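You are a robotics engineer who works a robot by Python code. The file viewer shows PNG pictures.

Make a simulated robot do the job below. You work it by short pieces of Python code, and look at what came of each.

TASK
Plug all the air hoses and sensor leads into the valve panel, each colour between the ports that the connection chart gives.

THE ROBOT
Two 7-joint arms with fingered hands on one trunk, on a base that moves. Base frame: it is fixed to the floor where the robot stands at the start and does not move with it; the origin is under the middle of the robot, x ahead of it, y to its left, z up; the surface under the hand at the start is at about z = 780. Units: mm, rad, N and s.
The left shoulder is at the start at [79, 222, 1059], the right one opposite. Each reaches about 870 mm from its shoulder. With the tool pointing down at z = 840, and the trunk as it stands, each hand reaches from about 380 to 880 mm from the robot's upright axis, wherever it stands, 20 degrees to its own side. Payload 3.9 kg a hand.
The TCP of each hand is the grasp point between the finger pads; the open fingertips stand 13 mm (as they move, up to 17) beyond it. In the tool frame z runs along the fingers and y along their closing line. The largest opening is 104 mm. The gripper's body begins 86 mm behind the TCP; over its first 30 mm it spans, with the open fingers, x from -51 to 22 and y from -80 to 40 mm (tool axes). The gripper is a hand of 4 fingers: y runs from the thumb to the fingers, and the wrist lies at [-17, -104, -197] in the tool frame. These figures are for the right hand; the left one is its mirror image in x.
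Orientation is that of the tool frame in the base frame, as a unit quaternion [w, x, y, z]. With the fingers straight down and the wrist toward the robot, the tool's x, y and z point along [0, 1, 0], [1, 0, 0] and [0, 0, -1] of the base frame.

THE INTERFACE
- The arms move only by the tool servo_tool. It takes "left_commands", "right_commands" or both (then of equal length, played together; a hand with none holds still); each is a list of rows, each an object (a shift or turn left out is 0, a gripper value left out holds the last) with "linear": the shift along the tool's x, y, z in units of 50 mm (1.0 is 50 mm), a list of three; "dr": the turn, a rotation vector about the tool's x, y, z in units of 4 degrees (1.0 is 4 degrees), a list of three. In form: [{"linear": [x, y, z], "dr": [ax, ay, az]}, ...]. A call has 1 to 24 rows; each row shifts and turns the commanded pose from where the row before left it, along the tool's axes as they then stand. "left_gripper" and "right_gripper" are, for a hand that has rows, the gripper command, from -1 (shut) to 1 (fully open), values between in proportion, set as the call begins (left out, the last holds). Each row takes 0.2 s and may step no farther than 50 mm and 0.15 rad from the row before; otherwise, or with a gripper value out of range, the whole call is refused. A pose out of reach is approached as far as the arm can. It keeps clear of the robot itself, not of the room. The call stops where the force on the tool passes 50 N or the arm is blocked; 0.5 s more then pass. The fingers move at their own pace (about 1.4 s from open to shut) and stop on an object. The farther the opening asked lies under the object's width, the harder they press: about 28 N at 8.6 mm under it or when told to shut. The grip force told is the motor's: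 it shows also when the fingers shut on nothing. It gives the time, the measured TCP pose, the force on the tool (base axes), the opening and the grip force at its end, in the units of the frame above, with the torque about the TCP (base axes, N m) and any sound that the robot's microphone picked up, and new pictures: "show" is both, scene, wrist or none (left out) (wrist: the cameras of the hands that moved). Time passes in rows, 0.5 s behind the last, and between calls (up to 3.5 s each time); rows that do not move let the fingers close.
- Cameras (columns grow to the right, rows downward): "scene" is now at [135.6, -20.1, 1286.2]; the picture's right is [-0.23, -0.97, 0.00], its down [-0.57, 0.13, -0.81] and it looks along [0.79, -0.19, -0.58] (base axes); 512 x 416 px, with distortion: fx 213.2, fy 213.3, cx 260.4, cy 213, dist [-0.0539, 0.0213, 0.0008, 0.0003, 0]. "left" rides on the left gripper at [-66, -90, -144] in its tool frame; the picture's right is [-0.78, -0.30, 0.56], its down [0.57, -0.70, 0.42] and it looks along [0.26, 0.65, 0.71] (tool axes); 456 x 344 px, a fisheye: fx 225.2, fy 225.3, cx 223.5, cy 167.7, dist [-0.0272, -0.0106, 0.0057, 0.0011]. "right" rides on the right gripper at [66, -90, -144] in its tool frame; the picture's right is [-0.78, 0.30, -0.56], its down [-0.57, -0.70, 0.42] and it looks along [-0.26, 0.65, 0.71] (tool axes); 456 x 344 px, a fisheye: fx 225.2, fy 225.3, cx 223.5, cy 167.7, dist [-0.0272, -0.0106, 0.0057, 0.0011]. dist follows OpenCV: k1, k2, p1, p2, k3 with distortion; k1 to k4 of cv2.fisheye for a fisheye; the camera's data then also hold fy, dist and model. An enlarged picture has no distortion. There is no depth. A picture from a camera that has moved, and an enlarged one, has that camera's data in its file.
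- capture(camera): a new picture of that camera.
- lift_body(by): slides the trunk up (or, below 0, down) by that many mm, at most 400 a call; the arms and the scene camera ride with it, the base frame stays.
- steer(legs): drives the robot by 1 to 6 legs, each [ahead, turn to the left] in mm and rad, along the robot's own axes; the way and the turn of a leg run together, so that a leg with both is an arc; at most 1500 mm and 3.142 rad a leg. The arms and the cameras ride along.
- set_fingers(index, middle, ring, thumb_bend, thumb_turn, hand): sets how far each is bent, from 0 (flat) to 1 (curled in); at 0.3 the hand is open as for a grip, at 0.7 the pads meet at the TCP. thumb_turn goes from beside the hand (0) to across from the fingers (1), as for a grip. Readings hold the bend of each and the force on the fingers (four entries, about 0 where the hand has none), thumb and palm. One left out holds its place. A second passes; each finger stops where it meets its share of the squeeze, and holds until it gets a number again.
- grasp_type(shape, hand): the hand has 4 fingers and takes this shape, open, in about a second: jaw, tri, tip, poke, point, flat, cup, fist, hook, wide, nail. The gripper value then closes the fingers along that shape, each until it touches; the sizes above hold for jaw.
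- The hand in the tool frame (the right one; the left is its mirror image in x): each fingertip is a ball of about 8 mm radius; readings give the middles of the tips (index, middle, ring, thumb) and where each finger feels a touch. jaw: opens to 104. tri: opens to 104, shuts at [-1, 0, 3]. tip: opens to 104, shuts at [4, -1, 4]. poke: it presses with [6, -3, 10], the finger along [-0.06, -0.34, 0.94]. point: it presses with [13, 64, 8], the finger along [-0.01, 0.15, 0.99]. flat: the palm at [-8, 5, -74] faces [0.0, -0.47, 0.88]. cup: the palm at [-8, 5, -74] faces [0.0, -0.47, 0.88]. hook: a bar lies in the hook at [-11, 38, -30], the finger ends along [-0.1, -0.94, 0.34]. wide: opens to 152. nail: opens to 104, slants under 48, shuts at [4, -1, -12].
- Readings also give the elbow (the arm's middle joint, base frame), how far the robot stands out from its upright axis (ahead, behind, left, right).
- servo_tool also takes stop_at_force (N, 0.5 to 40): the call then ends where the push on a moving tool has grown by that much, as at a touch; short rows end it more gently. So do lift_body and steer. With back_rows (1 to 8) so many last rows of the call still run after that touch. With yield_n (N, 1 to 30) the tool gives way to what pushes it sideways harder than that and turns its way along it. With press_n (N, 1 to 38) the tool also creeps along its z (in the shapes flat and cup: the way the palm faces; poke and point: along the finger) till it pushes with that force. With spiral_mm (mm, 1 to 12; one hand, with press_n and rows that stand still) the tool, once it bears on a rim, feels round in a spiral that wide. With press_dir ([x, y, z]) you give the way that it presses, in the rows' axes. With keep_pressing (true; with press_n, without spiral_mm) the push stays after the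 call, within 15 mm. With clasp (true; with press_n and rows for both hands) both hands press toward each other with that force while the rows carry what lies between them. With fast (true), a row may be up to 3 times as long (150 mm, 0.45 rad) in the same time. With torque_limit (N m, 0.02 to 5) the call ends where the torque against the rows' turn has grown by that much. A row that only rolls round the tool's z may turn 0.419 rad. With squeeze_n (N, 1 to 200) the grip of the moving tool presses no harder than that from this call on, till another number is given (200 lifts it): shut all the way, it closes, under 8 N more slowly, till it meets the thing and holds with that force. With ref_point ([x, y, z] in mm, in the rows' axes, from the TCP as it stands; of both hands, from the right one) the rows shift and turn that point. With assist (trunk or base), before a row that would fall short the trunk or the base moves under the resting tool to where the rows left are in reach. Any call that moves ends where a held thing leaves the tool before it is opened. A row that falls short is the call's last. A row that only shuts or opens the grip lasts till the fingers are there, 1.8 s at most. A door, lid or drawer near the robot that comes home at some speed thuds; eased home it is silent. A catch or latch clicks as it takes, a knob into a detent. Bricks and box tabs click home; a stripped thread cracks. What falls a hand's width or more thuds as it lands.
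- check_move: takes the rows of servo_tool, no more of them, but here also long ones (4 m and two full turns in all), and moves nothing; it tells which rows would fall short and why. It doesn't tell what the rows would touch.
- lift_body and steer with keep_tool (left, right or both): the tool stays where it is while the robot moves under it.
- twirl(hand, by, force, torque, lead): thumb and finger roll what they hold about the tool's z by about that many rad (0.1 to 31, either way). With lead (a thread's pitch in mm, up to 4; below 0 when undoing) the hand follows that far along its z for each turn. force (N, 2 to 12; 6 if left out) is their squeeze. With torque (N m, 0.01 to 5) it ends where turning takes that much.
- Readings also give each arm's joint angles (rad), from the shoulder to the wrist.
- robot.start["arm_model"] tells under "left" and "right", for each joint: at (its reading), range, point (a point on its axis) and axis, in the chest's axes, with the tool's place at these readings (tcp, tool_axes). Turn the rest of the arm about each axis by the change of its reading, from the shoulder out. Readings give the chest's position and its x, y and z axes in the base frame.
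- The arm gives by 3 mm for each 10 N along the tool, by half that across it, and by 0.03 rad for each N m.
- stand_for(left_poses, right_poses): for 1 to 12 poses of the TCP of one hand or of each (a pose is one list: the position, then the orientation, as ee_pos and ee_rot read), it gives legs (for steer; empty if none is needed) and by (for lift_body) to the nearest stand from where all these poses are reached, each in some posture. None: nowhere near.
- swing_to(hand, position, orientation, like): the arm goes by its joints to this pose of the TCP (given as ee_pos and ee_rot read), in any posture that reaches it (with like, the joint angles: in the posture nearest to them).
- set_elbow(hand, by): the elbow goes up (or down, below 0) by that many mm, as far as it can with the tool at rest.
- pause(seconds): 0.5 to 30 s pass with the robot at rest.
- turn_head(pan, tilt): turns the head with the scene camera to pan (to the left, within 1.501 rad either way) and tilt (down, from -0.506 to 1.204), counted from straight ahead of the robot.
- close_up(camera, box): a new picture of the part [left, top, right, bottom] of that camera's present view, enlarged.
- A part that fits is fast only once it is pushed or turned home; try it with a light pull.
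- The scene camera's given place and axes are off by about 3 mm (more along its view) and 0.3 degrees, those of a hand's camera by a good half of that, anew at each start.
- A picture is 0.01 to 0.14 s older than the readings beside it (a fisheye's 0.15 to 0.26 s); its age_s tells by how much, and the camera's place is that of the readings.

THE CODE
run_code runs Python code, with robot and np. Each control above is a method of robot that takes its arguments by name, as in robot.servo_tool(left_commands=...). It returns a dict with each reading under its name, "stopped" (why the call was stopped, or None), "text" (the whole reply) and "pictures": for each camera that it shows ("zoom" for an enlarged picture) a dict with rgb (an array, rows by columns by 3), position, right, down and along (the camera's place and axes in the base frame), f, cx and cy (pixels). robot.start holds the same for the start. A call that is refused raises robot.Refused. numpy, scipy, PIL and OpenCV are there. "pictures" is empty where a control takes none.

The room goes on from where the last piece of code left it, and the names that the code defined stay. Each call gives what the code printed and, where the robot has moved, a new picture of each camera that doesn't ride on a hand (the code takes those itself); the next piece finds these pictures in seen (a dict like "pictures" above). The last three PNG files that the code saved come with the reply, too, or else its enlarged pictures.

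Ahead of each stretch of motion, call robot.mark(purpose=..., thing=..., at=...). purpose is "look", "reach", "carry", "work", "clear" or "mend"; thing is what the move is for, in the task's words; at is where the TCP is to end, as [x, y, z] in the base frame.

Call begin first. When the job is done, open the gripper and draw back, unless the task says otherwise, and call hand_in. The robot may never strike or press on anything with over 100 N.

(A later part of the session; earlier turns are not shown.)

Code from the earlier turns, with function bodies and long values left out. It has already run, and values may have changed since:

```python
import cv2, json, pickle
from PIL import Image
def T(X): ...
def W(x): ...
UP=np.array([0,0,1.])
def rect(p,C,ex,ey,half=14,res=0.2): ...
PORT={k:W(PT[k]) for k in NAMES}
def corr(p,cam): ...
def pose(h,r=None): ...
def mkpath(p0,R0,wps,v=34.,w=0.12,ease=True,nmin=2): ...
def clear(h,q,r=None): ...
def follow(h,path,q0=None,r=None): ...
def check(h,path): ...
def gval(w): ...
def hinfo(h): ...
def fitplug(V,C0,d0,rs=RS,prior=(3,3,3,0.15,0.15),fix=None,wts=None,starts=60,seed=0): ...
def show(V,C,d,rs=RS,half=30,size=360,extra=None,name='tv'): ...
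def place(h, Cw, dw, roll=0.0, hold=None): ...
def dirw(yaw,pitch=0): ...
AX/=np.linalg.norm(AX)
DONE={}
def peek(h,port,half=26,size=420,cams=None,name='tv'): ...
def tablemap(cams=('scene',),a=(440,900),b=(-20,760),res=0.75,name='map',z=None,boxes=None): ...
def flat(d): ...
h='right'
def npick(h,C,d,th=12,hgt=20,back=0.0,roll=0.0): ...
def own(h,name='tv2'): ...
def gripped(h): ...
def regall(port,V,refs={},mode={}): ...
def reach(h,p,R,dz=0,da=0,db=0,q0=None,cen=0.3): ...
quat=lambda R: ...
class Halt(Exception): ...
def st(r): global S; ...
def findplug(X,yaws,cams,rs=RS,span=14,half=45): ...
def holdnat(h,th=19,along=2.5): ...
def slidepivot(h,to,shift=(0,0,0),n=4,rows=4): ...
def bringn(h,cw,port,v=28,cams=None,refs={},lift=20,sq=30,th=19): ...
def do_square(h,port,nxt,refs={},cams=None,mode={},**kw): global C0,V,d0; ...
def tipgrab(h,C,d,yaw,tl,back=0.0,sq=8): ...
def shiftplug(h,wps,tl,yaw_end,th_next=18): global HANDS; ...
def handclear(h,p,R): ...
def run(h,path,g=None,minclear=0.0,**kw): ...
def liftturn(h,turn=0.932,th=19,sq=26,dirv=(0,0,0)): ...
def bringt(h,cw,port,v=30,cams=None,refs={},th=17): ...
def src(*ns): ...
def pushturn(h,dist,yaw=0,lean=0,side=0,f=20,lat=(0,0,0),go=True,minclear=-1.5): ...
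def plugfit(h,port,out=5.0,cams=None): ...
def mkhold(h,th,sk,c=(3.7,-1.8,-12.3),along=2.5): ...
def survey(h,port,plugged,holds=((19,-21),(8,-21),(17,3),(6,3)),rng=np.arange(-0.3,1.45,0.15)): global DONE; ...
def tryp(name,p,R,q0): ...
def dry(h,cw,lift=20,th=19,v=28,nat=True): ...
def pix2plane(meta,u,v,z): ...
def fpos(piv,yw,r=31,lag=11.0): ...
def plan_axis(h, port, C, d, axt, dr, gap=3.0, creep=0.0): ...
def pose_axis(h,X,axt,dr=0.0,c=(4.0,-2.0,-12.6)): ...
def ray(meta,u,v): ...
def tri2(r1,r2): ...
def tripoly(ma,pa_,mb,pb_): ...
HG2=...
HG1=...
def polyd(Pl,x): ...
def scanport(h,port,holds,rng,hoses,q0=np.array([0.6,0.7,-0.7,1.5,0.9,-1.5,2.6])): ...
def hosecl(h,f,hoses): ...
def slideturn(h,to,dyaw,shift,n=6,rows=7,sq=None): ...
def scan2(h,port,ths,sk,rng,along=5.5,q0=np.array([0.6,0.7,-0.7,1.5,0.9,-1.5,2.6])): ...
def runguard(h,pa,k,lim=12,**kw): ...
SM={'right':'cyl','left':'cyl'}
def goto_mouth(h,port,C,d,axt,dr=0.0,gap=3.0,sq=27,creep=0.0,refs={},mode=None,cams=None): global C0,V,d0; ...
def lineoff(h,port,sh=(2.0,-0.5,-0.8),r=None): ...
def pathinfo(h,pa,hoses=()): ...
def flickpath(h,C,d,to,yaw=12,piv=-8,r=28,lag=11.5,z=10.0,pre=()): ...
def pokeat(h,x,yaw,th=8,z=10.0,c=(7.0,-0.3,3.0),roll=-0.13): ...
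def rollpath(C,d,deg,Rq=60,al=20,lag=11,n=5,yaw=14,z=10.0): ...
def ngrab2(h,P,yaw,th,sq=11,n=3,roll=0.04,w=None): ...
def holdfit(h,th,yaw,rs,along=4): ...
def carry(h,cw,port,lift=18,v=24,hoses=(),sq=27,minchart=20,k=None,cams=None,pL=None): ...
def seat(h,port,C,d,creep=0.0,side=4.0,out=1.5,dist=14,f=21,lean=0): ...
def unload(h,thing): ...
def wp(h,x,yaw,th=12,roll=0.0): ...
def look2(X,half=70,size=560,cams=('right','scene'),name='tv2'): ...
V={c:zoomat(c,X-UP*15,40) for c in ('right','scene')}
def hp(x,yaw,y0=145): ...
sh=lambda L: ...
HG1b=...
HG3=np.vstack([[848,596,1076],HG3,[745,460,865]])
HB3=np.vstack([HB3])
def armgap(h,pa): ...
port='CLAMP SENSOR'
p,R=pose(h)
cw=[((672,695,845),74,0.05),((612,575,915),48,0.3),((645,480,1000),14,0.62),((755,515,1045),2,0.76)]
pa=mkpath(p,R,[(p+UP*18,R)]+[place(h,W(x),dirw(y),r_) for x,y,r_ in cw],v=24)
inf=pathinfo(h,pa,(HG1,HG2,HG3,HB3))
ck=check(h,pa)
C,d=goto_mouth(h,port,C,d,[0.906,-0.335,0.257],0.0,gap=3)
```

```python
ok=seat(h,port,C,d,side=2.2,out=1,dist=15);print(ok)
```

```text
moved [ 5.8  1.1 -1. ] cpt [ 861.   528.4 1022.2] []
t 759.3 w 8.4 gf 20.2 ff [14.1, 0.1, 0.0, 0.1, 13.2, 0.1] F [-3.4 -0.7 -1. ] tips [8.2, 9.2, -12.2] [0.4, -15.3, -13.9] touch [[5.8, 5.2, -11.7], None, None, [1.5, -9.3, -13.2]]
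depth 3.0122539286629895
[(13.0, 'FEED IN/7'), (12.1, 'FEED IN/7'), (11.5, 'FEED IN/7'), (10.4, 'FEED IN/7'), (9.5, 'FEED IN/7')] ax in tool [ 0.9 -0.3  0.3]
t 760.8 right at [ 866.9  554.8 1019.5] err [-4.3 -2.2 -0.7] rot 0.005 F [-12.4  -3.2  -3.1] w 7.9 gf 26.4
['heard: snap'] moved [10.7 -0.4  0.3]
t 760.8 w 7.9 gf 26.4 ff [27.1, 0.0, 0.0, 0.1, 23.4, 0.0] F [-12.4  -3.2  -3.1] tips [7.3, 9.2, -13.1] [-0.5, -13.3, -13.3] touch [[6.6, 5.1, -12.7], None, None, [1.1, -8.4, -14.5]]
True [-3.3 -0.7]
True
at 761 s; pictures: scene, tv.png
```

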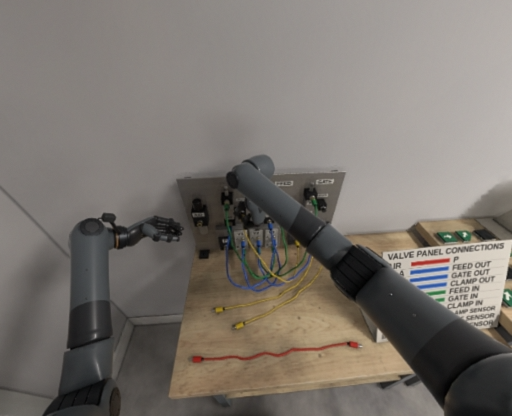

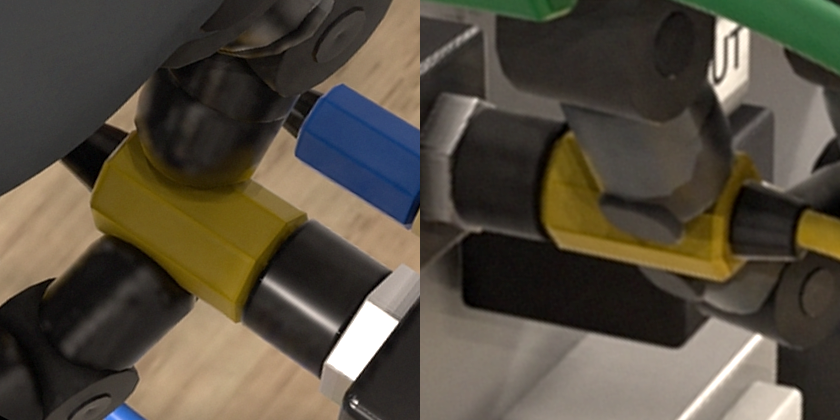

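```python
DONE['CLAMP SENSOR']='y1'
Cy,dy=findplug(W([672,660,789]),(92,),('scene','left'),rs=3,span=8);yaw=np.degrees(np.arctan2(T(dy)[1],T(dy)[0]))
HY1=np.array([[848,548,1027],[815,540,1017],[770,515,985],[735,480,935],[710,440,880],[705,400,845]],float)
p,R=pose(h);p0=p-AX*6
pg,Rg=npick(h,Cy,dirw(yaw),th=17,hgt=24,back=5,roll=0.04)
for vv in ([(780,522,1075),(650,550,1020),(630,640,880)],[(775,530,1085),(640,560,1030),(625,640,885)]):
    vias=[wp(h,vv[0],3,16,0.72),wp(h,vv[1],45,16,0.35),wp(h,vv[2],86,16,0.08)]
    pa=mkpath(p0,R,[(p0+W([-26,-6,10]),R)]+vias+[(pg,Rg)])
    f=follow(h,pa);print(pathinfo(h,pa,(HG3,HB3)),hosecl(h,f,(HG3,HB3)),hosecl(h,f,(HG1,)),hosecl(h,f,(HY1,)),[handclear(h,*x)[0] for x in pa[:4]],check(h,pa)[:200])
look2(W([770,420,900]),half=200,size=640,cams=('left','scene'))
```

```text
plug [671.  646.2 788.3] yaw 95.3 pitch 1.0 [0.7 0.7]
{'chart': 142, 'table': 24, 'panel': (61.9, 'FEED IN/2'), 'hose': 2, 'err': 5, 'n': 20} [27, 32, 50, 57, 62, 68, 75, 75, 73, 70, 63, 58, 53, 45, 36, 37, 39, 29, 10, 2] [28, 39, 61, 79, 96, 113, 127, 139, 148, 154, 157, 165, 175, 179, 184, 186, 181, 169, 161, 158] [4, 22, 50, 60, 67, 74, 81, 88, 93, 94, 92, 91, 97, 109, 121, 124, 126, 120, 113, 111] [12.9, 35.6, 61.9, 81.8] every row is in reach
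{'chart': 144, 'table': 24, 'panel': (57.2, 'CLAMP IN/8'), 'hose': 2, 'err': 22, 'n': 21} [28, 29, 47, 58, 65, 72, 77, 81, 83, 82, 78, 71, 65, 61, 50, 42, 43, 42, 29, 10, 2] [27, 40, 65, 84, 102, 120, 136, 150, 161, 168, 172, 175, 182, 188, 188, 190, 190, 183, 169, 161, 158] [4, 19, 48, 64, 72, 81, 90, 99, 106, 109, 109, 105, 105, 111, 121, 128, 129, 128, 120, 113, 111] [13.0, 32.1, 57.2, 78.6] right hand would fall short: row 12, 13, 14, 15, 16, 17, 18, 19, 20, 21 (row 12: the arm would meet the robot's body; short by 8.0 mm and 0.052 rad; another posture of the arm reaches the last pose; w
at 761 s; pictures: scene, tv.png, tv2.png
```

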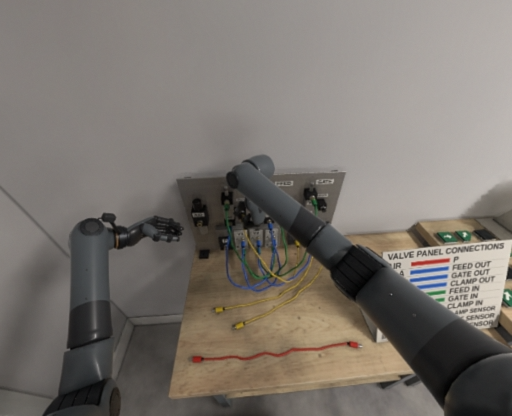

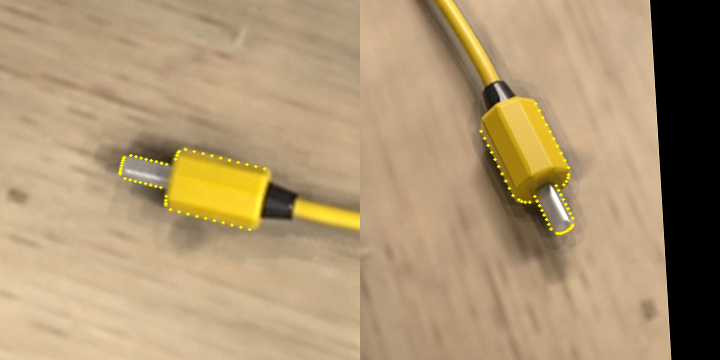

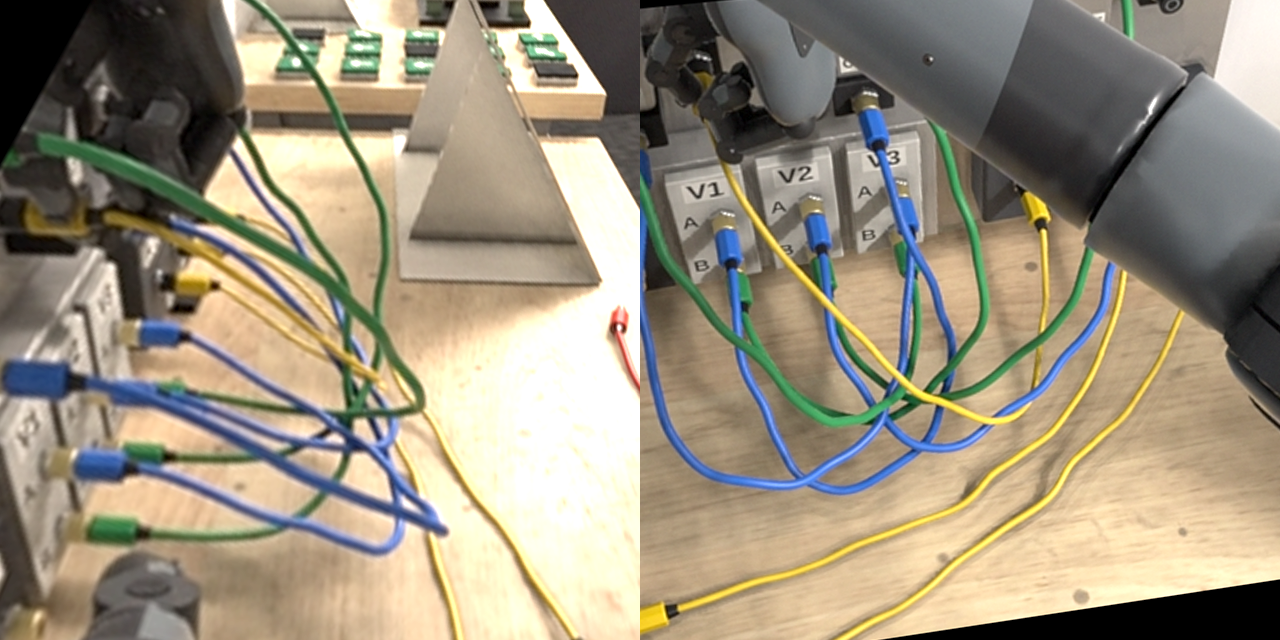

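```python
for yw in (95,88,82):
  for th in (14,17):
    pg,Rg=npick(h,Cy,dirw(yw),th=th,hgt=24,back=5,roll=0.04);p1,R1=npick(h,Cy,dirw(yw),th=th,hgt=1,back=5,roll=0.04)
    vias=[wp(h,(780,522,1075),3,16,0.72),wp(h,(650,550,1020),42,16,0.35),wp(h,(630,640,880),yw-8,th,0.08)]
    pa=mkpath(p0,R,[(p0+W([-26,-6,10]),R)]+vias+[(pg,Rg)])
    f=follow(h,pa+[(p1,R1)]);print(yw,th,hosecl(h,f,(HG3,HB3))[-8:],check(h,pa+[(p1,R1)])[:60])
```

```text
95 14 [42, 36, 39, 40, 27, 12, 5, 12] every row is in reach
95 17 [42, 36, 38, 38, 28, 10, 3, 11] every row is in reach
88 14 [46, 37, 38, 40, 31, 17, 9, 16] every row is in reach
88 17 [46, 37, 38, 39, 30, 15, 8, 15] every row is in reach
82 14 [52, 41, 38, 40, 31, 21, 13, 20] every row is in reach
82 17 [53, 41, 38, 40, 29, 20, 12, 19] every row is in reach
at 761 s; pictures: scene
```

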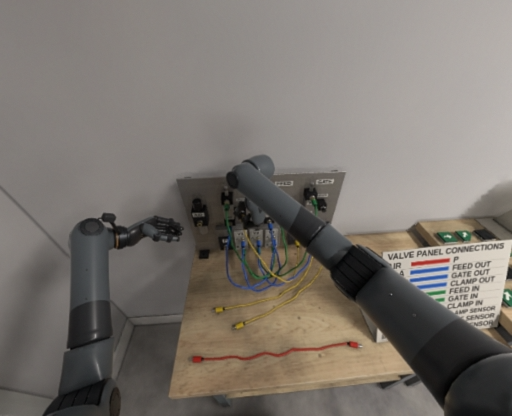

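```python
yw=87;pg,Rg=npick(h,Cy,dirw(yw),th=16,hgt=22,back=5,roll=0.04)
vias=[wp(h,(780,522,1075),3,16,0.72),wp(h,(650,550,1020),42,16,0.35),wp(h,(630,640,880),yw-8,16,0.08)]
unload(h,'yellow plug in CLAMP SENSOR')
p0,R=pose(h)
robot.mark(purpose='reach',thing='free plug of the yellow lead from IN 2',at=pg.tolist())
run(h,[(p0,R)]*2+mkpath(p0,R,[(p0+W([-26,-6,10]),R)]+vias+[(pg,Rg)]),g=gval(24),squeeze_n=11);hinfo(h)
C,d=findplug(Cy,(yaw,),('right',),rs=3,span=8);peek(h,'CLAMP SENSOR',cams=('left','scene'),name='tv2')
```

```text
moved [-0.2  1.9 -0.9] cpt [ 879.1  540.1 1015.4] []
t 761.5 w 7.8 gf 26.6 ff [26.7, 0.0, 0.0, 0.0, 26.4, 0.0] F [-1.2 -0.7 -1.2] tips [7.3, 9.2, -13.1] [-0.9, -14.2, -13.9] touch [[7.5, 4.6, -13.8], None, None, [1.4, -8.9, -14.1]]
t 767.1 right at [670.3 641.  795. ] err [ 0.6  0.6 -1.5] rot 0.008 F [-0.3  0.8  0.6] w 25.4 gf 0.0
t 767.1 w 25.4 gf 0.0 ff [0.0, 0.1, 0.1, 0.0, 0.0, 0.1] F [-0.3  0.8  0.6] tips [9.0, 19.9, -12.3] [0.2, -20.8, -13.5] touch None
plug [672.  648.1 788. ] yaw 96.4 pitch 1.3 [0.7]
at 767 s; pictures: scene, tv.png, tv2.png
```

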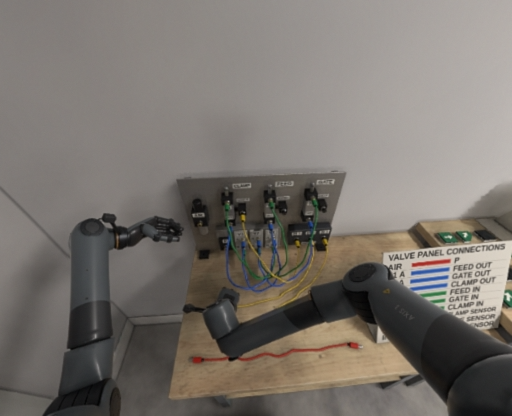

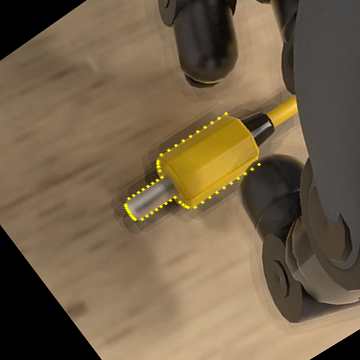

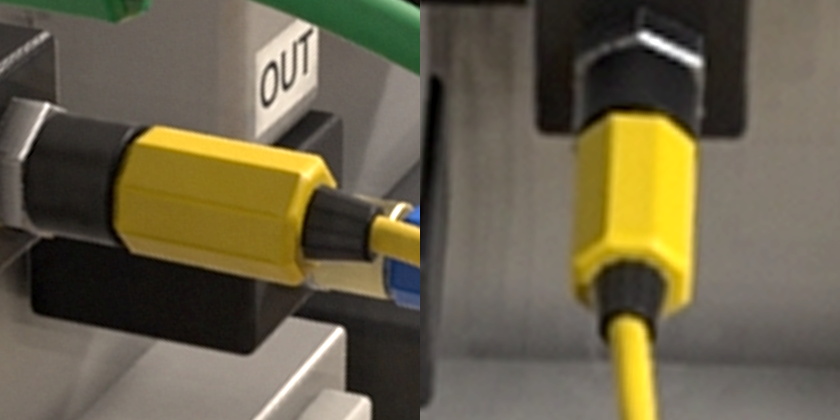

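```python
P=C-4.5*flat(d)-AX*0.5;yw=90
robot.mark(purpose='reach',thing='free plug of the yellow lead from IN 2',at=npick(h,P,dirw(yw),th=17,hgt=1)[0].tolist())
ngrab2(h,P,yw,17)
print(gripped(h));C,d=holdfit(h,17,93,3.0)
port='GATE SENSOR';mkhold(h,16,-19,along=5,c=(4,-2,-12))
for ro in np.arange(0.5,1.15,0.1):
    p_,R_=place(h,PORT[port]-AX*13,AX,ro);c=handclear(h,p_,R_);qq,e,lim=reach(h,p_,R_,q0=np.array([0.7,0.3,0,1.2,0.6,-1.7,2.3]),cen=0.02)
    print('%.2f'%ro,c,'cam',T(p_+R_@[68,-95,-150]).round(),'e%.0f'%e,'lim %.2f'%lim.min(),hosecl(h,[(qq,0)],(HG2,)),clear(h,qq)['chart'])
p,R=pose(h)
cw=[((630,625,830),84,0.05),((600,500,900),55,0.25),((640,330,990),16,0.6),((755,262,1030),2,0.76),((838,258,1027),0,0.78)]
pa=mkpath(p,R,[(p+W([-3,0,16]),R)]+[place(h,W(x),dirw(y),r_) for x,y,r_ in cw],v=24)
f=follow(h,pa);print(pathinfo(h,pa,(HG1,HG3,HB3)),hosecl(h,f,(HG2,)),hosecl(h,f,(HG3,HB3)),check(h,pa)[:200],f[-1][0].round(2))
```

```text
t 768.3 right at [671.9 641.7 774.7] err [ 0.7 -1.3 -0.8] rot 0.008 F [-0.8 -1.2 -0.3] w 25.4 gf 0.1
t 769.1 w 25.5 gf 0.1 ff [3.3, 0.0, 0.1, 0.0, 0.0, 0.1] F [ 0.3 -0.8  3.8] tips [9.0, 19.9, -12.3] [0.2, -20.8, -13.5] touch [[4.0, 21.1, -4.9], None, None, None]
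 [693.3 640.1 787.1] [651.9 644.8 788.9] [array([692.9, 637.2, 778.5]), None, None, None] [682.3 643.5 773.8]
t 770.6 w 11.5 gf 5.8 ff [7.5, 0.1, 0.1, 0.0, 5.5, 0.0] F [-0.1 -0.1  2.9] tips [7.4, 11.8, -13.0] [0.9, -14.2, -14.6] touch [[4.8, 8.5, -11.3], None, None, [2.2, -9.2, -13.3]]
 [683.1 641.4 787.9] [656.3 643.4 789.7] [array([679.1, 640.6, 785.8]), None, None, array([661.5, 643.3, 788.4])] [669.9 636.7 774.1]
tips apart 26.8 z [787.9 789.7]
True
plug [669.8 647.4 787. ] yaw 95.0 pitch 0.0 [0.8] ['right']
[  8.3  -2.5 -10.8] [0.87, -0.4, 0.27]
plug centre from the pinch: along 5.0, outward 1.7
0.50 (4.4, 'GATE IN/9') cam [ 912.  241. 1197.] e0 lim 0.05 [14] (122, 'fore')
0.60 (9.8, 'GATE IN/9') cam [ 912.  224. 1195.] e0 lim 0.06 [18] (117, 'fore')
0.70 (14.1, 'GATE SENSOR/8') cam [ 912.  208. 1190.] e0 lim 0.08 [23] (112, 'fore')
0.80 (14.1, 'GATE SENSOR/8') cam [ 912.  192. 1185.] e0 lim 0.09 [28] (107, 'fore')
0.90 (14.1, 'GATE SENSOR/8') cam [ 912.  176. 1177.] e0 lim 0.10 [30] (102, 'fore')
1.00 (13.5, 'plate/11') cam [ 912.  162. 1168.] e0 lim 0.11 [32] (98, 'fore')
1.10 (9.9, 'plate/11') cam [ 912.  148. 1158.] e0 lim 0.13 [34] (92, 'fore')
{'chart': 39, 'table': 13, 'panel': (21.7, 'GATE IN/8'), 'hose': 12, 'err': 0, 'n': 28} [145, 146, 146, 144, 143, 138, 127, 120, 117, 118, 119, 115, 112, 113, 113, 116, 119, 117, 109, 99, 86, 74, 61, 48, 34, 26, 23, 22] [12, 19, 28, 29, 38, 48, 63, 70, 76, 86, 97, 111, 125, 135, 148, 162, 176, 189, 202, 216, 229, 240, 248, 251, 251, 251, 252, 253] every row is in reach [ 1.   1.1 -1.   1.6  1.6 -1.4  2.6]
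at 771 s; pictures: scene, tv.png
```

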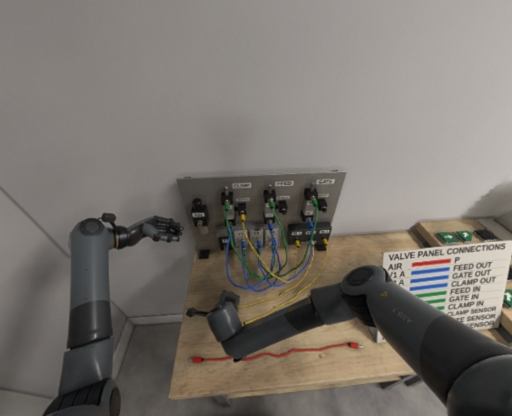

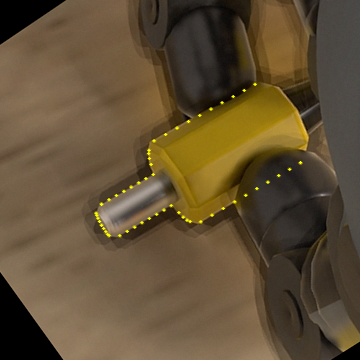

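```python
mkhold(h,16,-22,along=5,c=(4,-2,-12))
cw=[((635,622,840),84,0.05),((610,500,925),55,0.25),((650,335,1005),16,0.6),((760,262,1033),2,0.78),((838,258,1027),0,0.8)]
C,d=carry(h,cw,port,lift=14,hoses=(HG2,HB3))
```

```text
{'chart': 44, 'table': 12, 'panel': (22.3, 'GATE IN/8'), 'hose': 10, 'err': 0, 'n': 28} every row is in reach
t 777.4 right at [ 832.9  265.9 1016.7] err [ 0.9 -1.  -1.2] rot 0.007 F [ 0.5 -0.1 -0.7] w 9.2 gf 12.6
t 777.4 w 9.2 gf 12.6 ff [11.4, 0.1, 0.0, 0.0, 11.3, 0.0] F [ 0.5 -0.1 -0.7] tips [8.5, 10.0, -11.9] [1.0, -14.1, -13.6] touch [[6.7, 6.5, -12.7], None, None, [1.7, -8.2, -12.7]]
{'chart': (104, 'hand'), 'table': 217, 'panel': -23, 'elb': array([ 464.,   99., 1250.])}
right cyl [ 1.4 -0.4 -0.2] 0.93 ring [2.  4.2 1.9] 0.15 cyl
left cyl [-0.5 -0.4  1.3] 0.97 ring [ 1.6  1.2 -3.5] 0.26 cyl
axis [ 0.999 -0.013  0.034] hold [ 6.5 -2.  -9.9] [ 0.896 -0.372  0.242] [0.6 0.7] tip-port [-19.1  -1.2  -1.6]
plug centre from the pinch: along 2.3, outward 2.4
at 777 s; pictures: scene, tv.png
```

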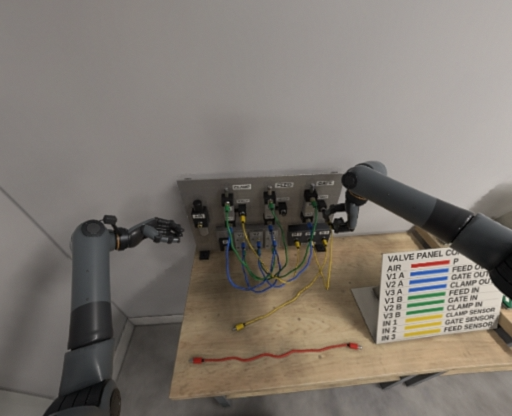

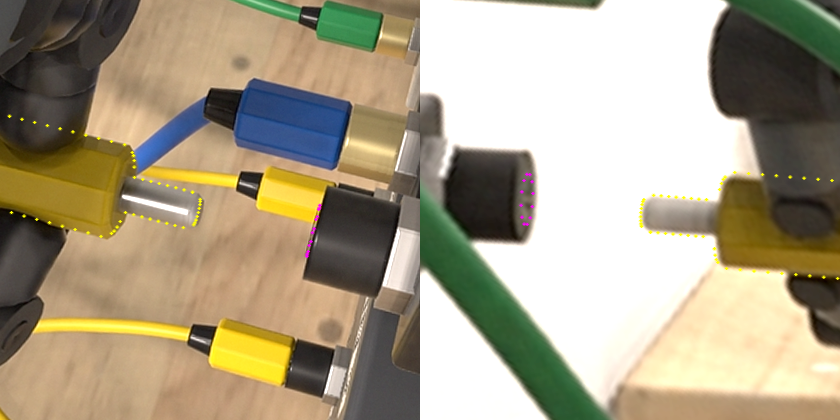

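```python
C,d=goto_mouth(h,port,C,d,[0.897,-0.365,0.248],0.0,gap=3)
```

```text
at home (13.2, 'GATE SENSOR/8') cam [ 921.9  187.8 1181.8] chart (134, 'hand')
t 778.5 right at [ 846.8  265.9 1019.8] err [-2.  -0.9  0.8] rot 0.010 F [-0.  -1.2 -0.6] w 9.2 gf 12.6
t 778.5 w 9.2 gf 12.6 ff [10.8, 0.0, 0.0, 0.0, 10.8, 0.0] F [-0.  -1.2 -0.6] tips [8.5, 10.0, -11.9] [1.0, -14.1, -13.6] touch [[5.9, 6.0, -12.5], None, None, [1.8, -9.0, -12.7]]
right cyl [ 3.6 -1.1 -1.1] 0.91 ring [1.4 3.8 1.6] 0.35 cyl
left cyl [-0.5 -0.4  1.1] 0.97 ring [ 1.5  1.3 -3.6] 0.24 cyl
axis [0.997 0.073 0.032] hold [ 6.2 -0.8 -9.3] [ 0.856 -0.428  0.288] [0.6 0.7] tip-port [-5.6  0.8  0.1]
plug centre from the pinch: along 1.8, outward 2.9
at 778 s; pictures: scene, tv.png
```

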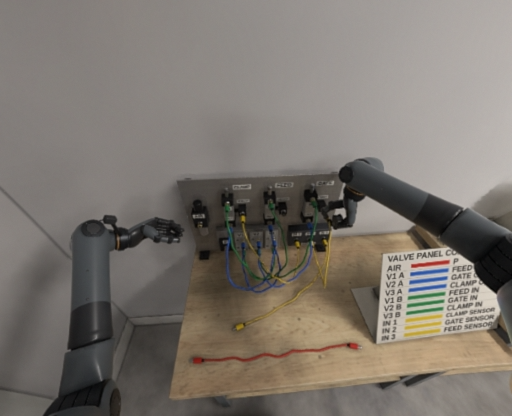

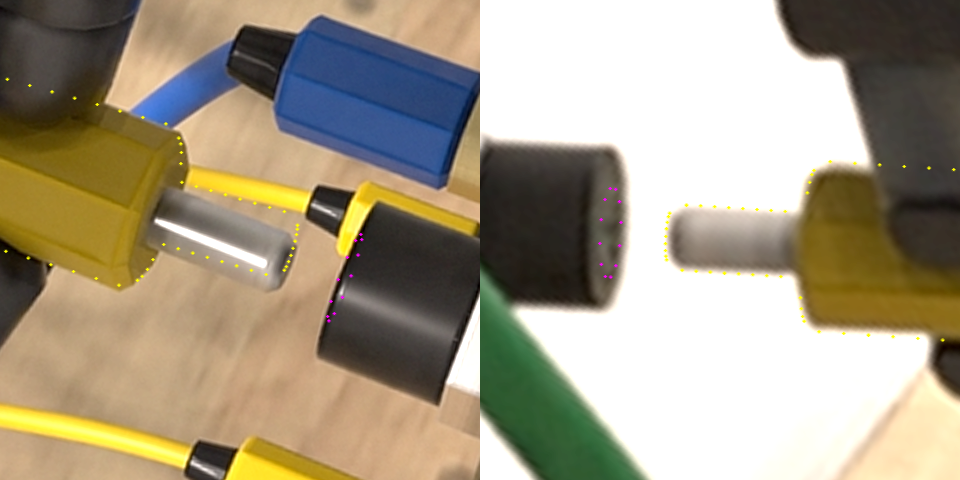

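```python
V2=regall(port,V,{},SM);best=None
for db in (-1.5,0,1.5):
    o=fitplug(V2,C+W([0,db,0]),W([1,-0.01,0.02]),rs=3.0,prior=(1.5,1.2,1.2,0.04,0.04),starts=40);print(T(o[0]+25*o[1]-PORT[port]),T(o[1]).round(3).tolist(),o[2].round(3).tolist())
    if best is None or o[2].sum()>best[2].sum(): best=o
C,d,sc=best;show(V2,C,d,rs=3.0,size=480,half=22,extra=PORT[port])
```

```text
right cyl [ 3.6 -1.1 -1.1] 0.91 ring [1.4 3.8 1.6] 0.35 cyl
left cyl [-0.5 -0.4  1.1] 0.97 ring [ 1.5  1.3 -3.6] 0.24 cyl
[-5.6  0.6  0.2] [0.998, 0.053, 0.032] [0.57, 0.73]
[-5.6  0.6  0.2] [0.998, 0.048, 0.033] [0.57, 0.73]
[-5.6  0.6  0.2] [0.998, 0.045, 0.033] [0.56, 0.73]
at 778 s; pictures: tv.png
```

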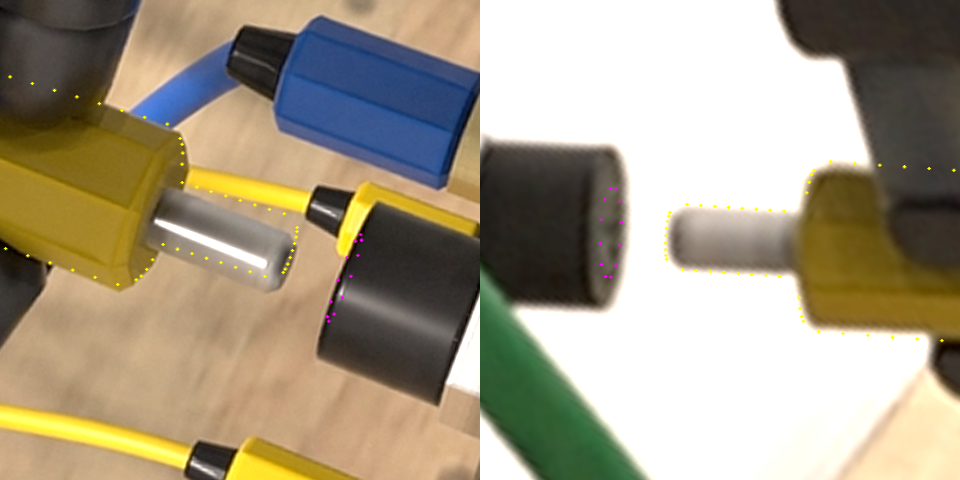

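```python
def axview(cam,p,X,half=14,res=0.05):
    pc=corr(p,cam);v=X-pc['position'];v/=np.linalg.norm(v);n=np.cross(AX,v);n/=np.linalg.norm(n)
    im=rect(pc,X,AX,n,half=half,res=res);return im,n
ims=[]
for cam in ('right','left'):
    im,n=axview(cam,V[cam],PORT[port]-AX*4);im=np.clip(255*(im/255.*1.5)**0.85,0,255).astype(np.uint8).copy();print(cam,'down is',T(n).round(2).tolist(),im.shape)
    for k in range(-12,13):
        y=int(280+k*20);cv2.line(im,(275,y),(285 if k%5 else 295,y),(255,0,0),1)
    ims.append(im)
Image.fromarray(np.hstack(ims)).save('tv.png')
```

```text
right down is [0.0, 0.9, 0.43] (561, 561, 3)
left down is [0.0, 0.24, -0.97] (561, 561, 3)
at 778 s; pictures: tv.png
```

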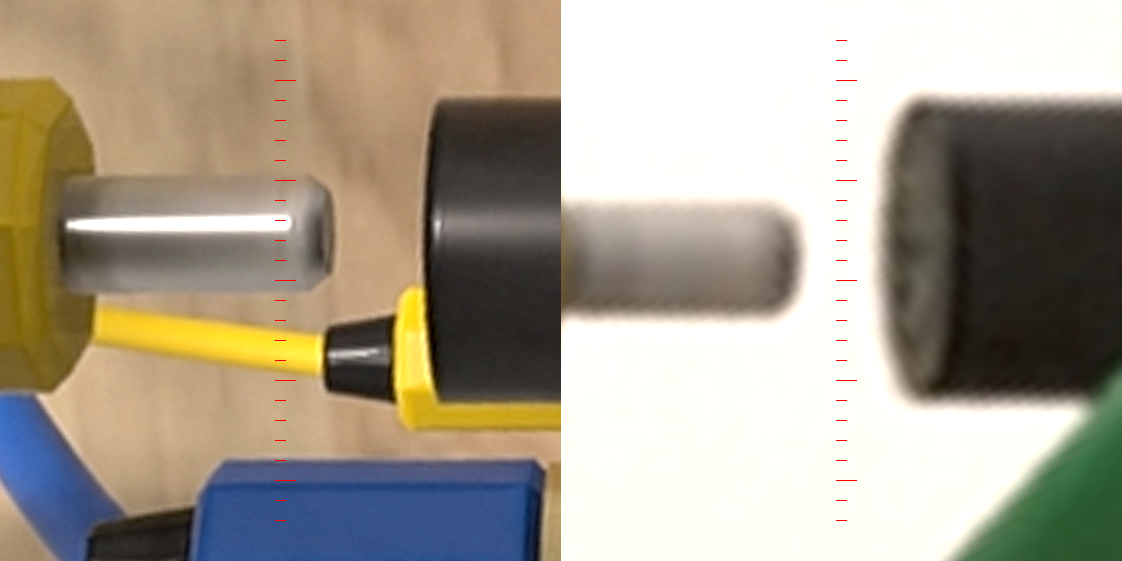

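```python
d=W([1,-0.012,0.015]);d/=np.linalg.norm(d);C=PORT[port]+W([-5.2,-0.7,-0.6])-25*d
ok=seat(h,port,C,d,side=2.0,out=1,dist=15);print(ok)
```

```text
STOPPED: stopped in row 3 (right hand): the force on the tool changed by as much as was asked; the commanded pose now lies on the row's line, as far along as the tool got
moved [10.6 -1.2 -0.3] cpt [ 854.6  272.8 1026.1] ['stopped in row 3 (right hand): the force on the tool changed']
t 780.0 w 8.5 gf 20.0 ff [18.0, 0.0, 0.0, 0.0, 17.9, 0.1] F [-1.5 -0.3 -0.3] tips [8.5, 10.0, -11.9] [-0.1, -12.8, -13.3] touch [[6.8, 6.0, -12.8], None, None, [1.9, -8.0, -12.3]]
depth 5.352283998506321
[(14.6, 'GATE SENSOR/8'), (14.1, 'GATE SENSOR/8'), (13.8, 'box258/8'), (11.5, 'box258/8'), (9.4, 'box258/8')] ax in tool [ 0.9 -0.4  0.3]
t 781.5 right at [ 867.9  267.3 1019.1] err [-4.4  0.9 -1.5] rot 0.006 F [-14.5  -1.5  -1.2] w 8.5 gf 27.2
['heard: snap'] moved [10.6  2.5 -0.4]
t 781.5 w 8.5 gf 27.2 ff [25.5, 0.1, 0.1, 0.0, 23.8, 0.1] F [-14.5  -1.5  -1.2] tips [8.5, 10.0, -11.9] [-2.7, -11.8, -15.2] touch [[7.4, 6.0, -13.2], None, None, [-0.3, -6.6, -14.7]]
True [-2.5 -2.9]
True
at 782 s; pictures: scene, tv.png
```

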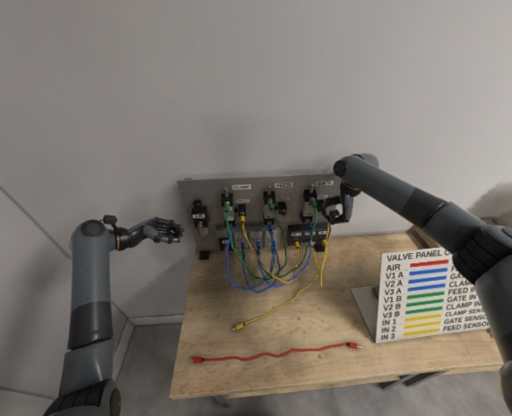

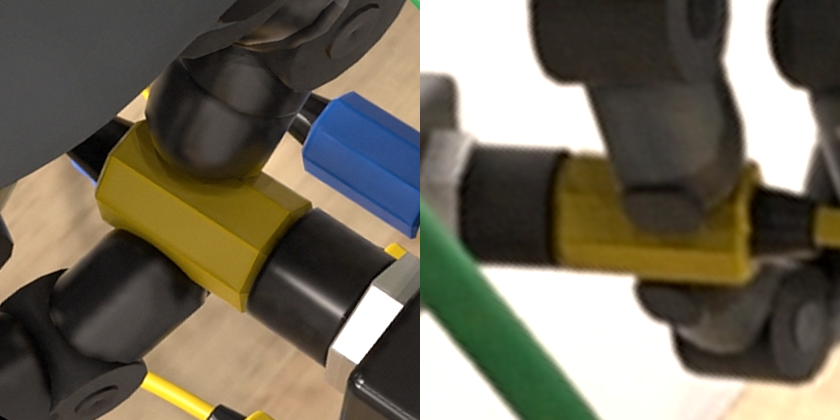

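```python
DONE['GATE SENSOR']='y2'
tablemap(('scene',),a=(440,900),b=(130,780),res=0.75)
Cy,dy=findplug(W([615,580,789]),(105,),('scene','left'),rs=3,span=10);yaw=np.degrees(np.arctan2(T(dy)[1],T(dy)[0]))
look2(W([760,290,910]),half=170,size=640,cams=('left','scene'))
```

```text
plug [612.7 576.7 789. ] yaw 108.0 pitch 0.4 [0.7]
at 782 s; pictures: map.png, tv.png, tv2.png
```

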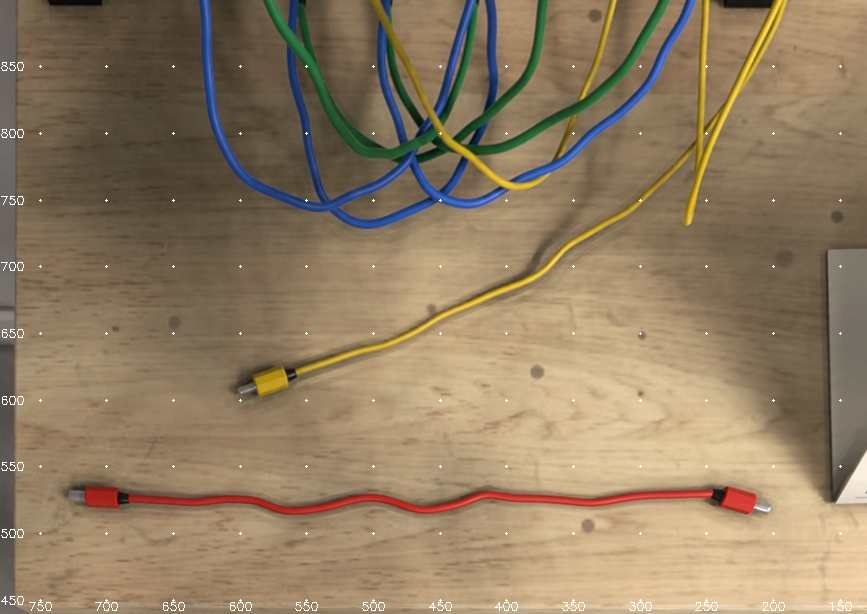

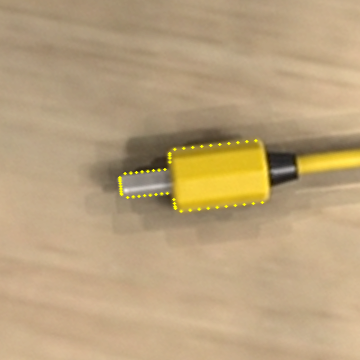

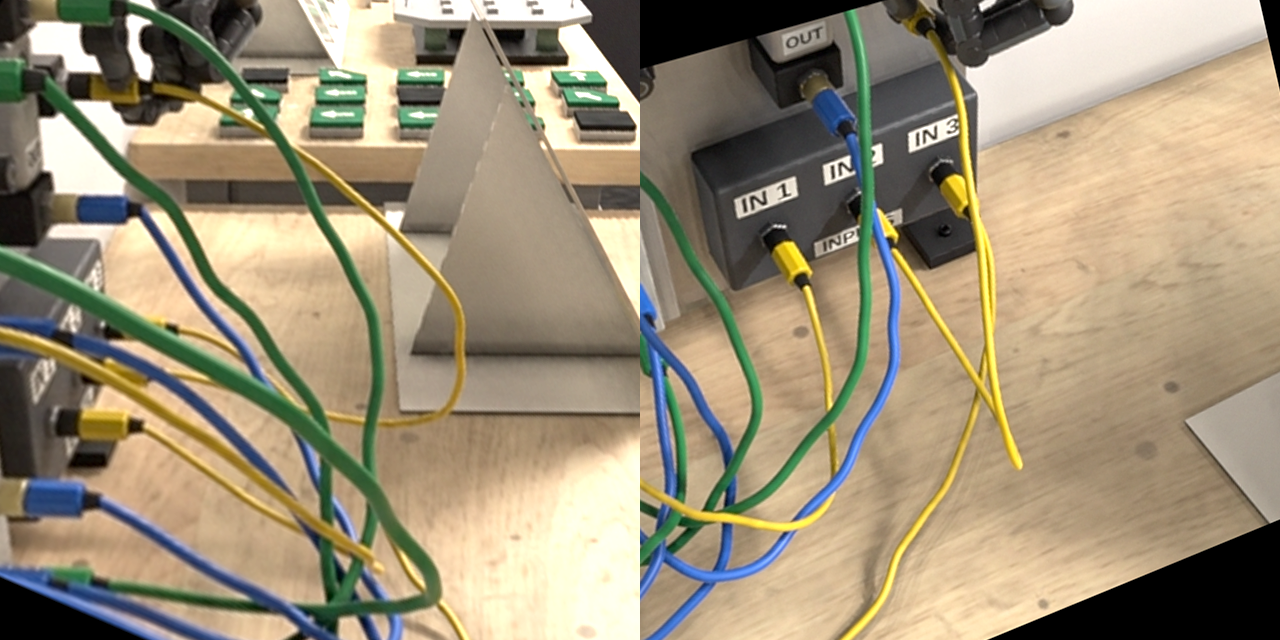

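```python
HY2=np.array([[848,258,1027],[810,262,1018],[760,270,985],[715,280,945],[692,285,915],[692,288,880],[720,288,865],[780,286,868]],float)
p,R=pose(h);p0=p-AX*6
pg,Rg=npick(h,Cy,dirw(yaw),th=17,hgt=24,back=5,roll=0.04)
for vv in ([(775,248,1060),(640,345,1010),(600,530,885)],):
    vias=[wp(h,vv[0],3,16,0.72),wp(h,vv[1],40,16,0.35),wp(h,vv[2],95,16,0.08)]
    pa=mkpath(p0,R,[(p0+W([-26,-7,10]),R)]+vias+[(pg,Rg)])
    f=follow(h,pa);inf=pathinfo(h,pa,(HG3,HB3,HG2));ck=check(h,pa);print(inf,hosecl(h,f,(HG2,)),hosecl(h,f,(HY2,)),ck[:200])
if inf['chart']>30 and inf['hose']>10 and min(hosecl(h,f,(HY2,))[2:])>15 and 'every' in ck:
    unload(h,'yellow plug in GATE SENSOR')
    p0,R=pose(h)
    robot.mark(purpose='reach',thing='free plug of the yellow lead from IN 3',at=pg.tolist())
    run(h,[(p0,R)]*2+mkpath(p0,R,[(p0+W([-26,-7,10]),R)]+vias+[(pg,Rg)]),g=gval(24),squeeze_n=11);hinfo(h)
    C,d=findplug(Cy,(yaw,),('right',),rs=3,span=8);peek(h,'GATE SENSOR',cams=('left','scene'),name='tv2')
```

```text
{'chart': 59, 'table': 24, 'panel': (53.8, 'GATE IN/8'), 'hose': 25, 'err': 0, 'n': 22} [25, 31, 47, 61, 76, 88, 100, 109, 108, 106, 103, 102, 102, 105, 114, 122, 120, 121, 120, 116, 112, 112] [11, 23, 41, 54, 61, 65, 70, 75, 79, 84, 90, 101, 112, 124, 137, 151, 164, 179, 193, 204, 213, 208] every row is in reach
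moved [-1.6 -0.3  0.5] cpt [ 879.2  253.8 1020.6] []
t 782.1 w 8.6 gf 27.1 ff [27.1, 0.0, 0.1, 0.1, 24.8, 0.0] F [-1.8 -1.9 -1.2] tips [8.5, 10.0, -11.9] [-1.2, -11.9, -13.5] touch [[6.5, 5.7, -13.2], None, None, [1.4, -7.4, -13.7]]
t 788.2 right at [610.4 568.5 800.4] err [-3.2 -2.6  1.9] rot 0.007 F [-0.2 -0.1  0.2] w 24.9 gf 0.1
t 788.2 w 24.9 gf 0.1 ff [0.0, 0.1, 0.0, 0.0, 0.1, 0.0] F [-0.2 -0.1  0.2] tips [9.3, 19.6, -11.8] [-0.7, -20.6, -13.4] touch None
plug [611.6 578.5 788.9] yaw 109.2 pitch -0.3 [0.8]
at 788 s; pictures: scene, tv.png, tv2.png
```

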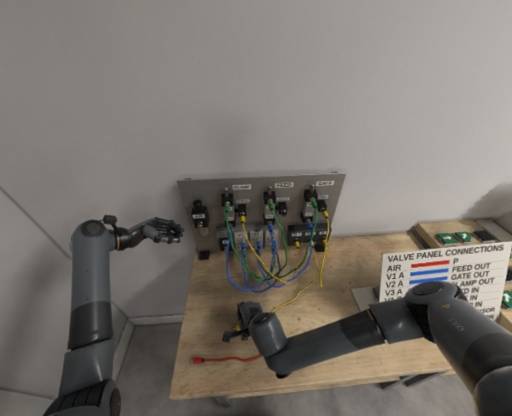

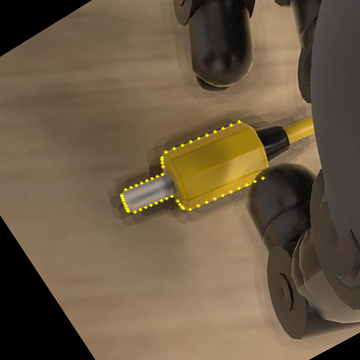

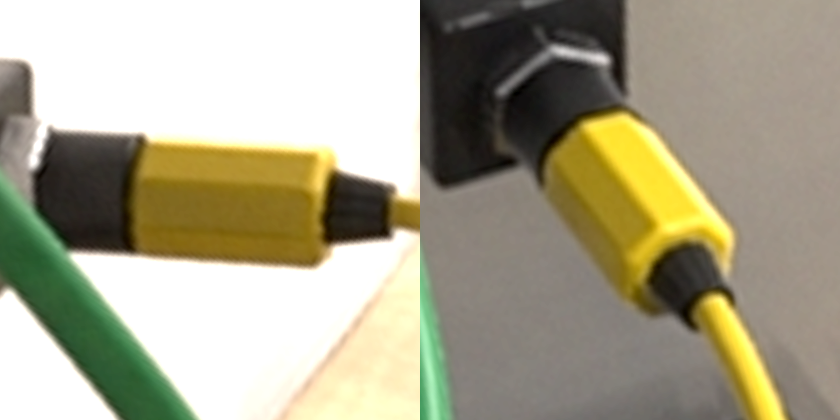

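```python
P=C-4.5*flat(d);yw=108
robot.mark(purpose='reach',thing='free plug of the yellow lead from IN 3',at=npick(h,P,dirw(yw),th=18,hgt=1)[0].tolist())
ngrab2(h,P,yw,18)
print(gripped(h));C,d=holdfit(h,18,109,3.0)
port='FEED SENSOR';mkhold(h,17,-20,along=5,c=(4,-2,-12))
HG1=np.vstack([[848,451,1076],HG1b[1:]])
for ro in np.arange(0.5,1.0,0.08):
    p_,R_=place(h,PORT[port]-AX*13,AX,ro);c=handclear(h,p_,R_);o=[]
    for bk in (0,30,60):
        qq,e,lim=reach(h,p_-AX*bk,R_,q0=np.array([0.9,0.5,-0.5,1.4,1.1,-1.6,2.6]),cen=0.02);o.append((hosecl(h,[(qq,0)],(HG1,))[0],hosecl(h,[(qq,0)],(HG2,))[0]))
    print('%.2f'%ro,c,'e%.0f'%e,'lim %.2f'%lim.min(),o)
p,R=pose(h)
cw=[((600,545,845),96,0.05),((605,450,950),55,0.25),((675,395,1055),14,0.55),((775,396,1062),2,0.68),((838,403,1027),0,0.7)]
pa=mkpath(p,R,[(p+UP*16,R)]+[place(h,W(x),dirw(y),r_) for x,y,r_ in cw],v=24)
f=follow(h,pa);print(pathinfo(h,pa,(HG3,HB3)),hosecl(h,f,(HG2,)),hosecl(h,f,(HG1,)),check(h,pa)[:200],f[-1][0].round(2))
```

```text
t 789.5 right at [614.9 575.1 774.7] err [ 2.5  1.5 -0.8] rot 0.003 F [0.1 0.2 3. ] w 24.9 gf 0.1
t 790.0 w 24.5 gf 0.0 ff [3.2, 0.0, 0.0, 0.1, 0.0, 0.0] F [ 1.6 -0.5  3.6] tips [9.3, 19.6, -11.8] [-0.7, -20.6, -13.4] touch [[3.9, 18.5, -5.3], None, None, None]
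 [635.4 580.5 787.3] [595.1 570.9 789.1] [array([633.7, 577.2, 779.7]), None, None, None] [632.3 586.9 768.5]
t 792.3 w 10.3 gf 11.4 ff [10.1, 0.0, 0.0, 0.0, 10.5, 0.0] F [-0.8 -0.   4.5] tips [8.0, 10.4, -12.8] [0.0, -15.3, -13.7] touch [[5.3, 5.9, -11.3], None, None, [0.2, -8.8, -12.2]]
 [625.6 580.5 787.9] [599.8 572.8 788.5] [array([620.9, 578.4, 786. ]), None, None, array([606.2, 573.3, 786.6])] [615.7 577.2 774.5]
tips apart 26.9 z [787.9 788.5]
True
plug [610.4 576.  787. ] yaw 110.3 pitch 0.1 [0.8] ['right']
[  3.   -4.6 -12.1] [0.89, -0.35, 0.29]
plug centre from the pinch: along 0.2, outward 1.3
0.50 (4.7, 'FEED IN/9') e0 lim 0.09 [(6, 29), (1, 18), (5, 15)]
0.58 (9.0, 'FEED IN/9') e0 lim 0.11 [(7, 28), (3, 15), (7, 14)]
0.66 (13.4, 'FEED IN/9') e0 lim 0.13 [(8, 22), (5, 12), (9, 12)]
0.74 (13.9, 'FEED SENSOR/8') e0 lim 0.15 [(9, 16), (7, 10), (11, 8)]
0.82 (10.5, 'GATE IN/7') e0 lim 0.17 [(10, 10), (9, 9), (13, 4)]
0.90 (6.3, 'GATE IN/7') e0 lim 0.20 [(11, 4), (11, 8), (14, 1)]
0.98 (2.9, 'GATE IN/7') e0 lim 0.23 [(12, 0), (13, 3), (16, -1)]
{'chart': 152, 'table': 12, 'panel': (18.2, 'FEED IN/9'), 'hose': 42, 'err': 2, 'n': 25} [116, 114, 114, 116, 112, 108, 109, 114, 115, 116, 118, 121, 121, 119, 115, 108, 99, 84, 66, 49, 36, 24, 17, 10, 11] [123, 121, 123, 126, 120, 116, 115, 115, 118, 125, 132, 137, 141, 142, 141, 138, 129, 115, 97, 75, 57, 38, 18, 7, 6] every row is in reach [ 0.9  0.7 -0.8  1.6  1.2 -1.6  2.9]
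at 792 s; pictures: scene, tv.png
```

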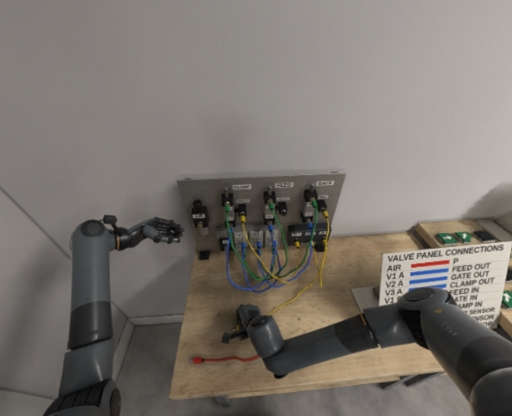

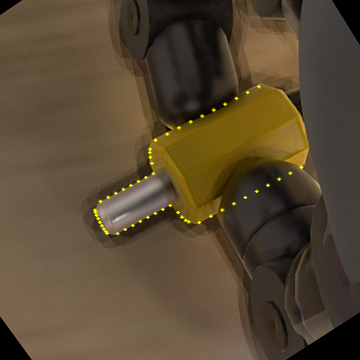

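```python
mkhold(h,17,-21,along=0.5,c=(4,-2,-12))
print([handclear(h,*place(h,PORT[port]-AX*13,AX,ro)) for ro in (0.66,0.72,0.78)])
cw=[((600,545,845),96,0.05),((605,450,950),55,0.25),((675,395,1055),14,0.58),((775,396,1062),2,0.72),((838,402,1027),0,0.73)]
C,d=carry(h,cw,port,lift=16,hoses=(HG2,HG1))
```

```text
[(12.0, 'box402/8'), (12.1, 'FEED SENSOR/8'), (10.9, 'GATE IN/7')]
{'chart': 151, 'table': 12, 'panel': (19.5, 'FEED IN/9'), 'hose': 9, 'err': 0, 'n': 25} every row is in reach
t 798.4 right at [ 837.5  409.5 1015.2] err [ 0.8 -0.7 -2. ] rot 0.006 F [ 1.3 -0.   0.3] w 7.8 gf 12.1
t 798.4 w 7.8 gf 12.1 ff [13.0, 0.1, 0.1, 0.0, 12.9, 0.0] F [ 1.3 -0.   0.3] tips [8.0, 9.0, -12.3] [1.1, -15.3, -12.9] touch [[6.9, 5.2, -12.0], None, None, [3.0, -8.6, -13.3]]
{'chart': (151, 'fore'), 'table': 218, 'panel': -22, 'elb': array([ 503.,  174., 1189.])}
right cyl [ 1.8 -1.7 -0.7] 0.94 ring [3.7 3.2 1.2] 0.26 cyl
left cyl [-1.  -0.5  0.5] 0.80 ring [-1.  -0.7  1. ] 0.28 cyl
axis [ 0.999 -0.04   0.013] hold [ 2.8 -1.7 -9.8] [ 0.912 -0.321  0.256] [0.6 0.7] tip-port [-18.6  -1.   -3.1]
plug centre from the pinch: along -1.3, outward 3.2
at 799 s; pictures: scene, tv.png
```

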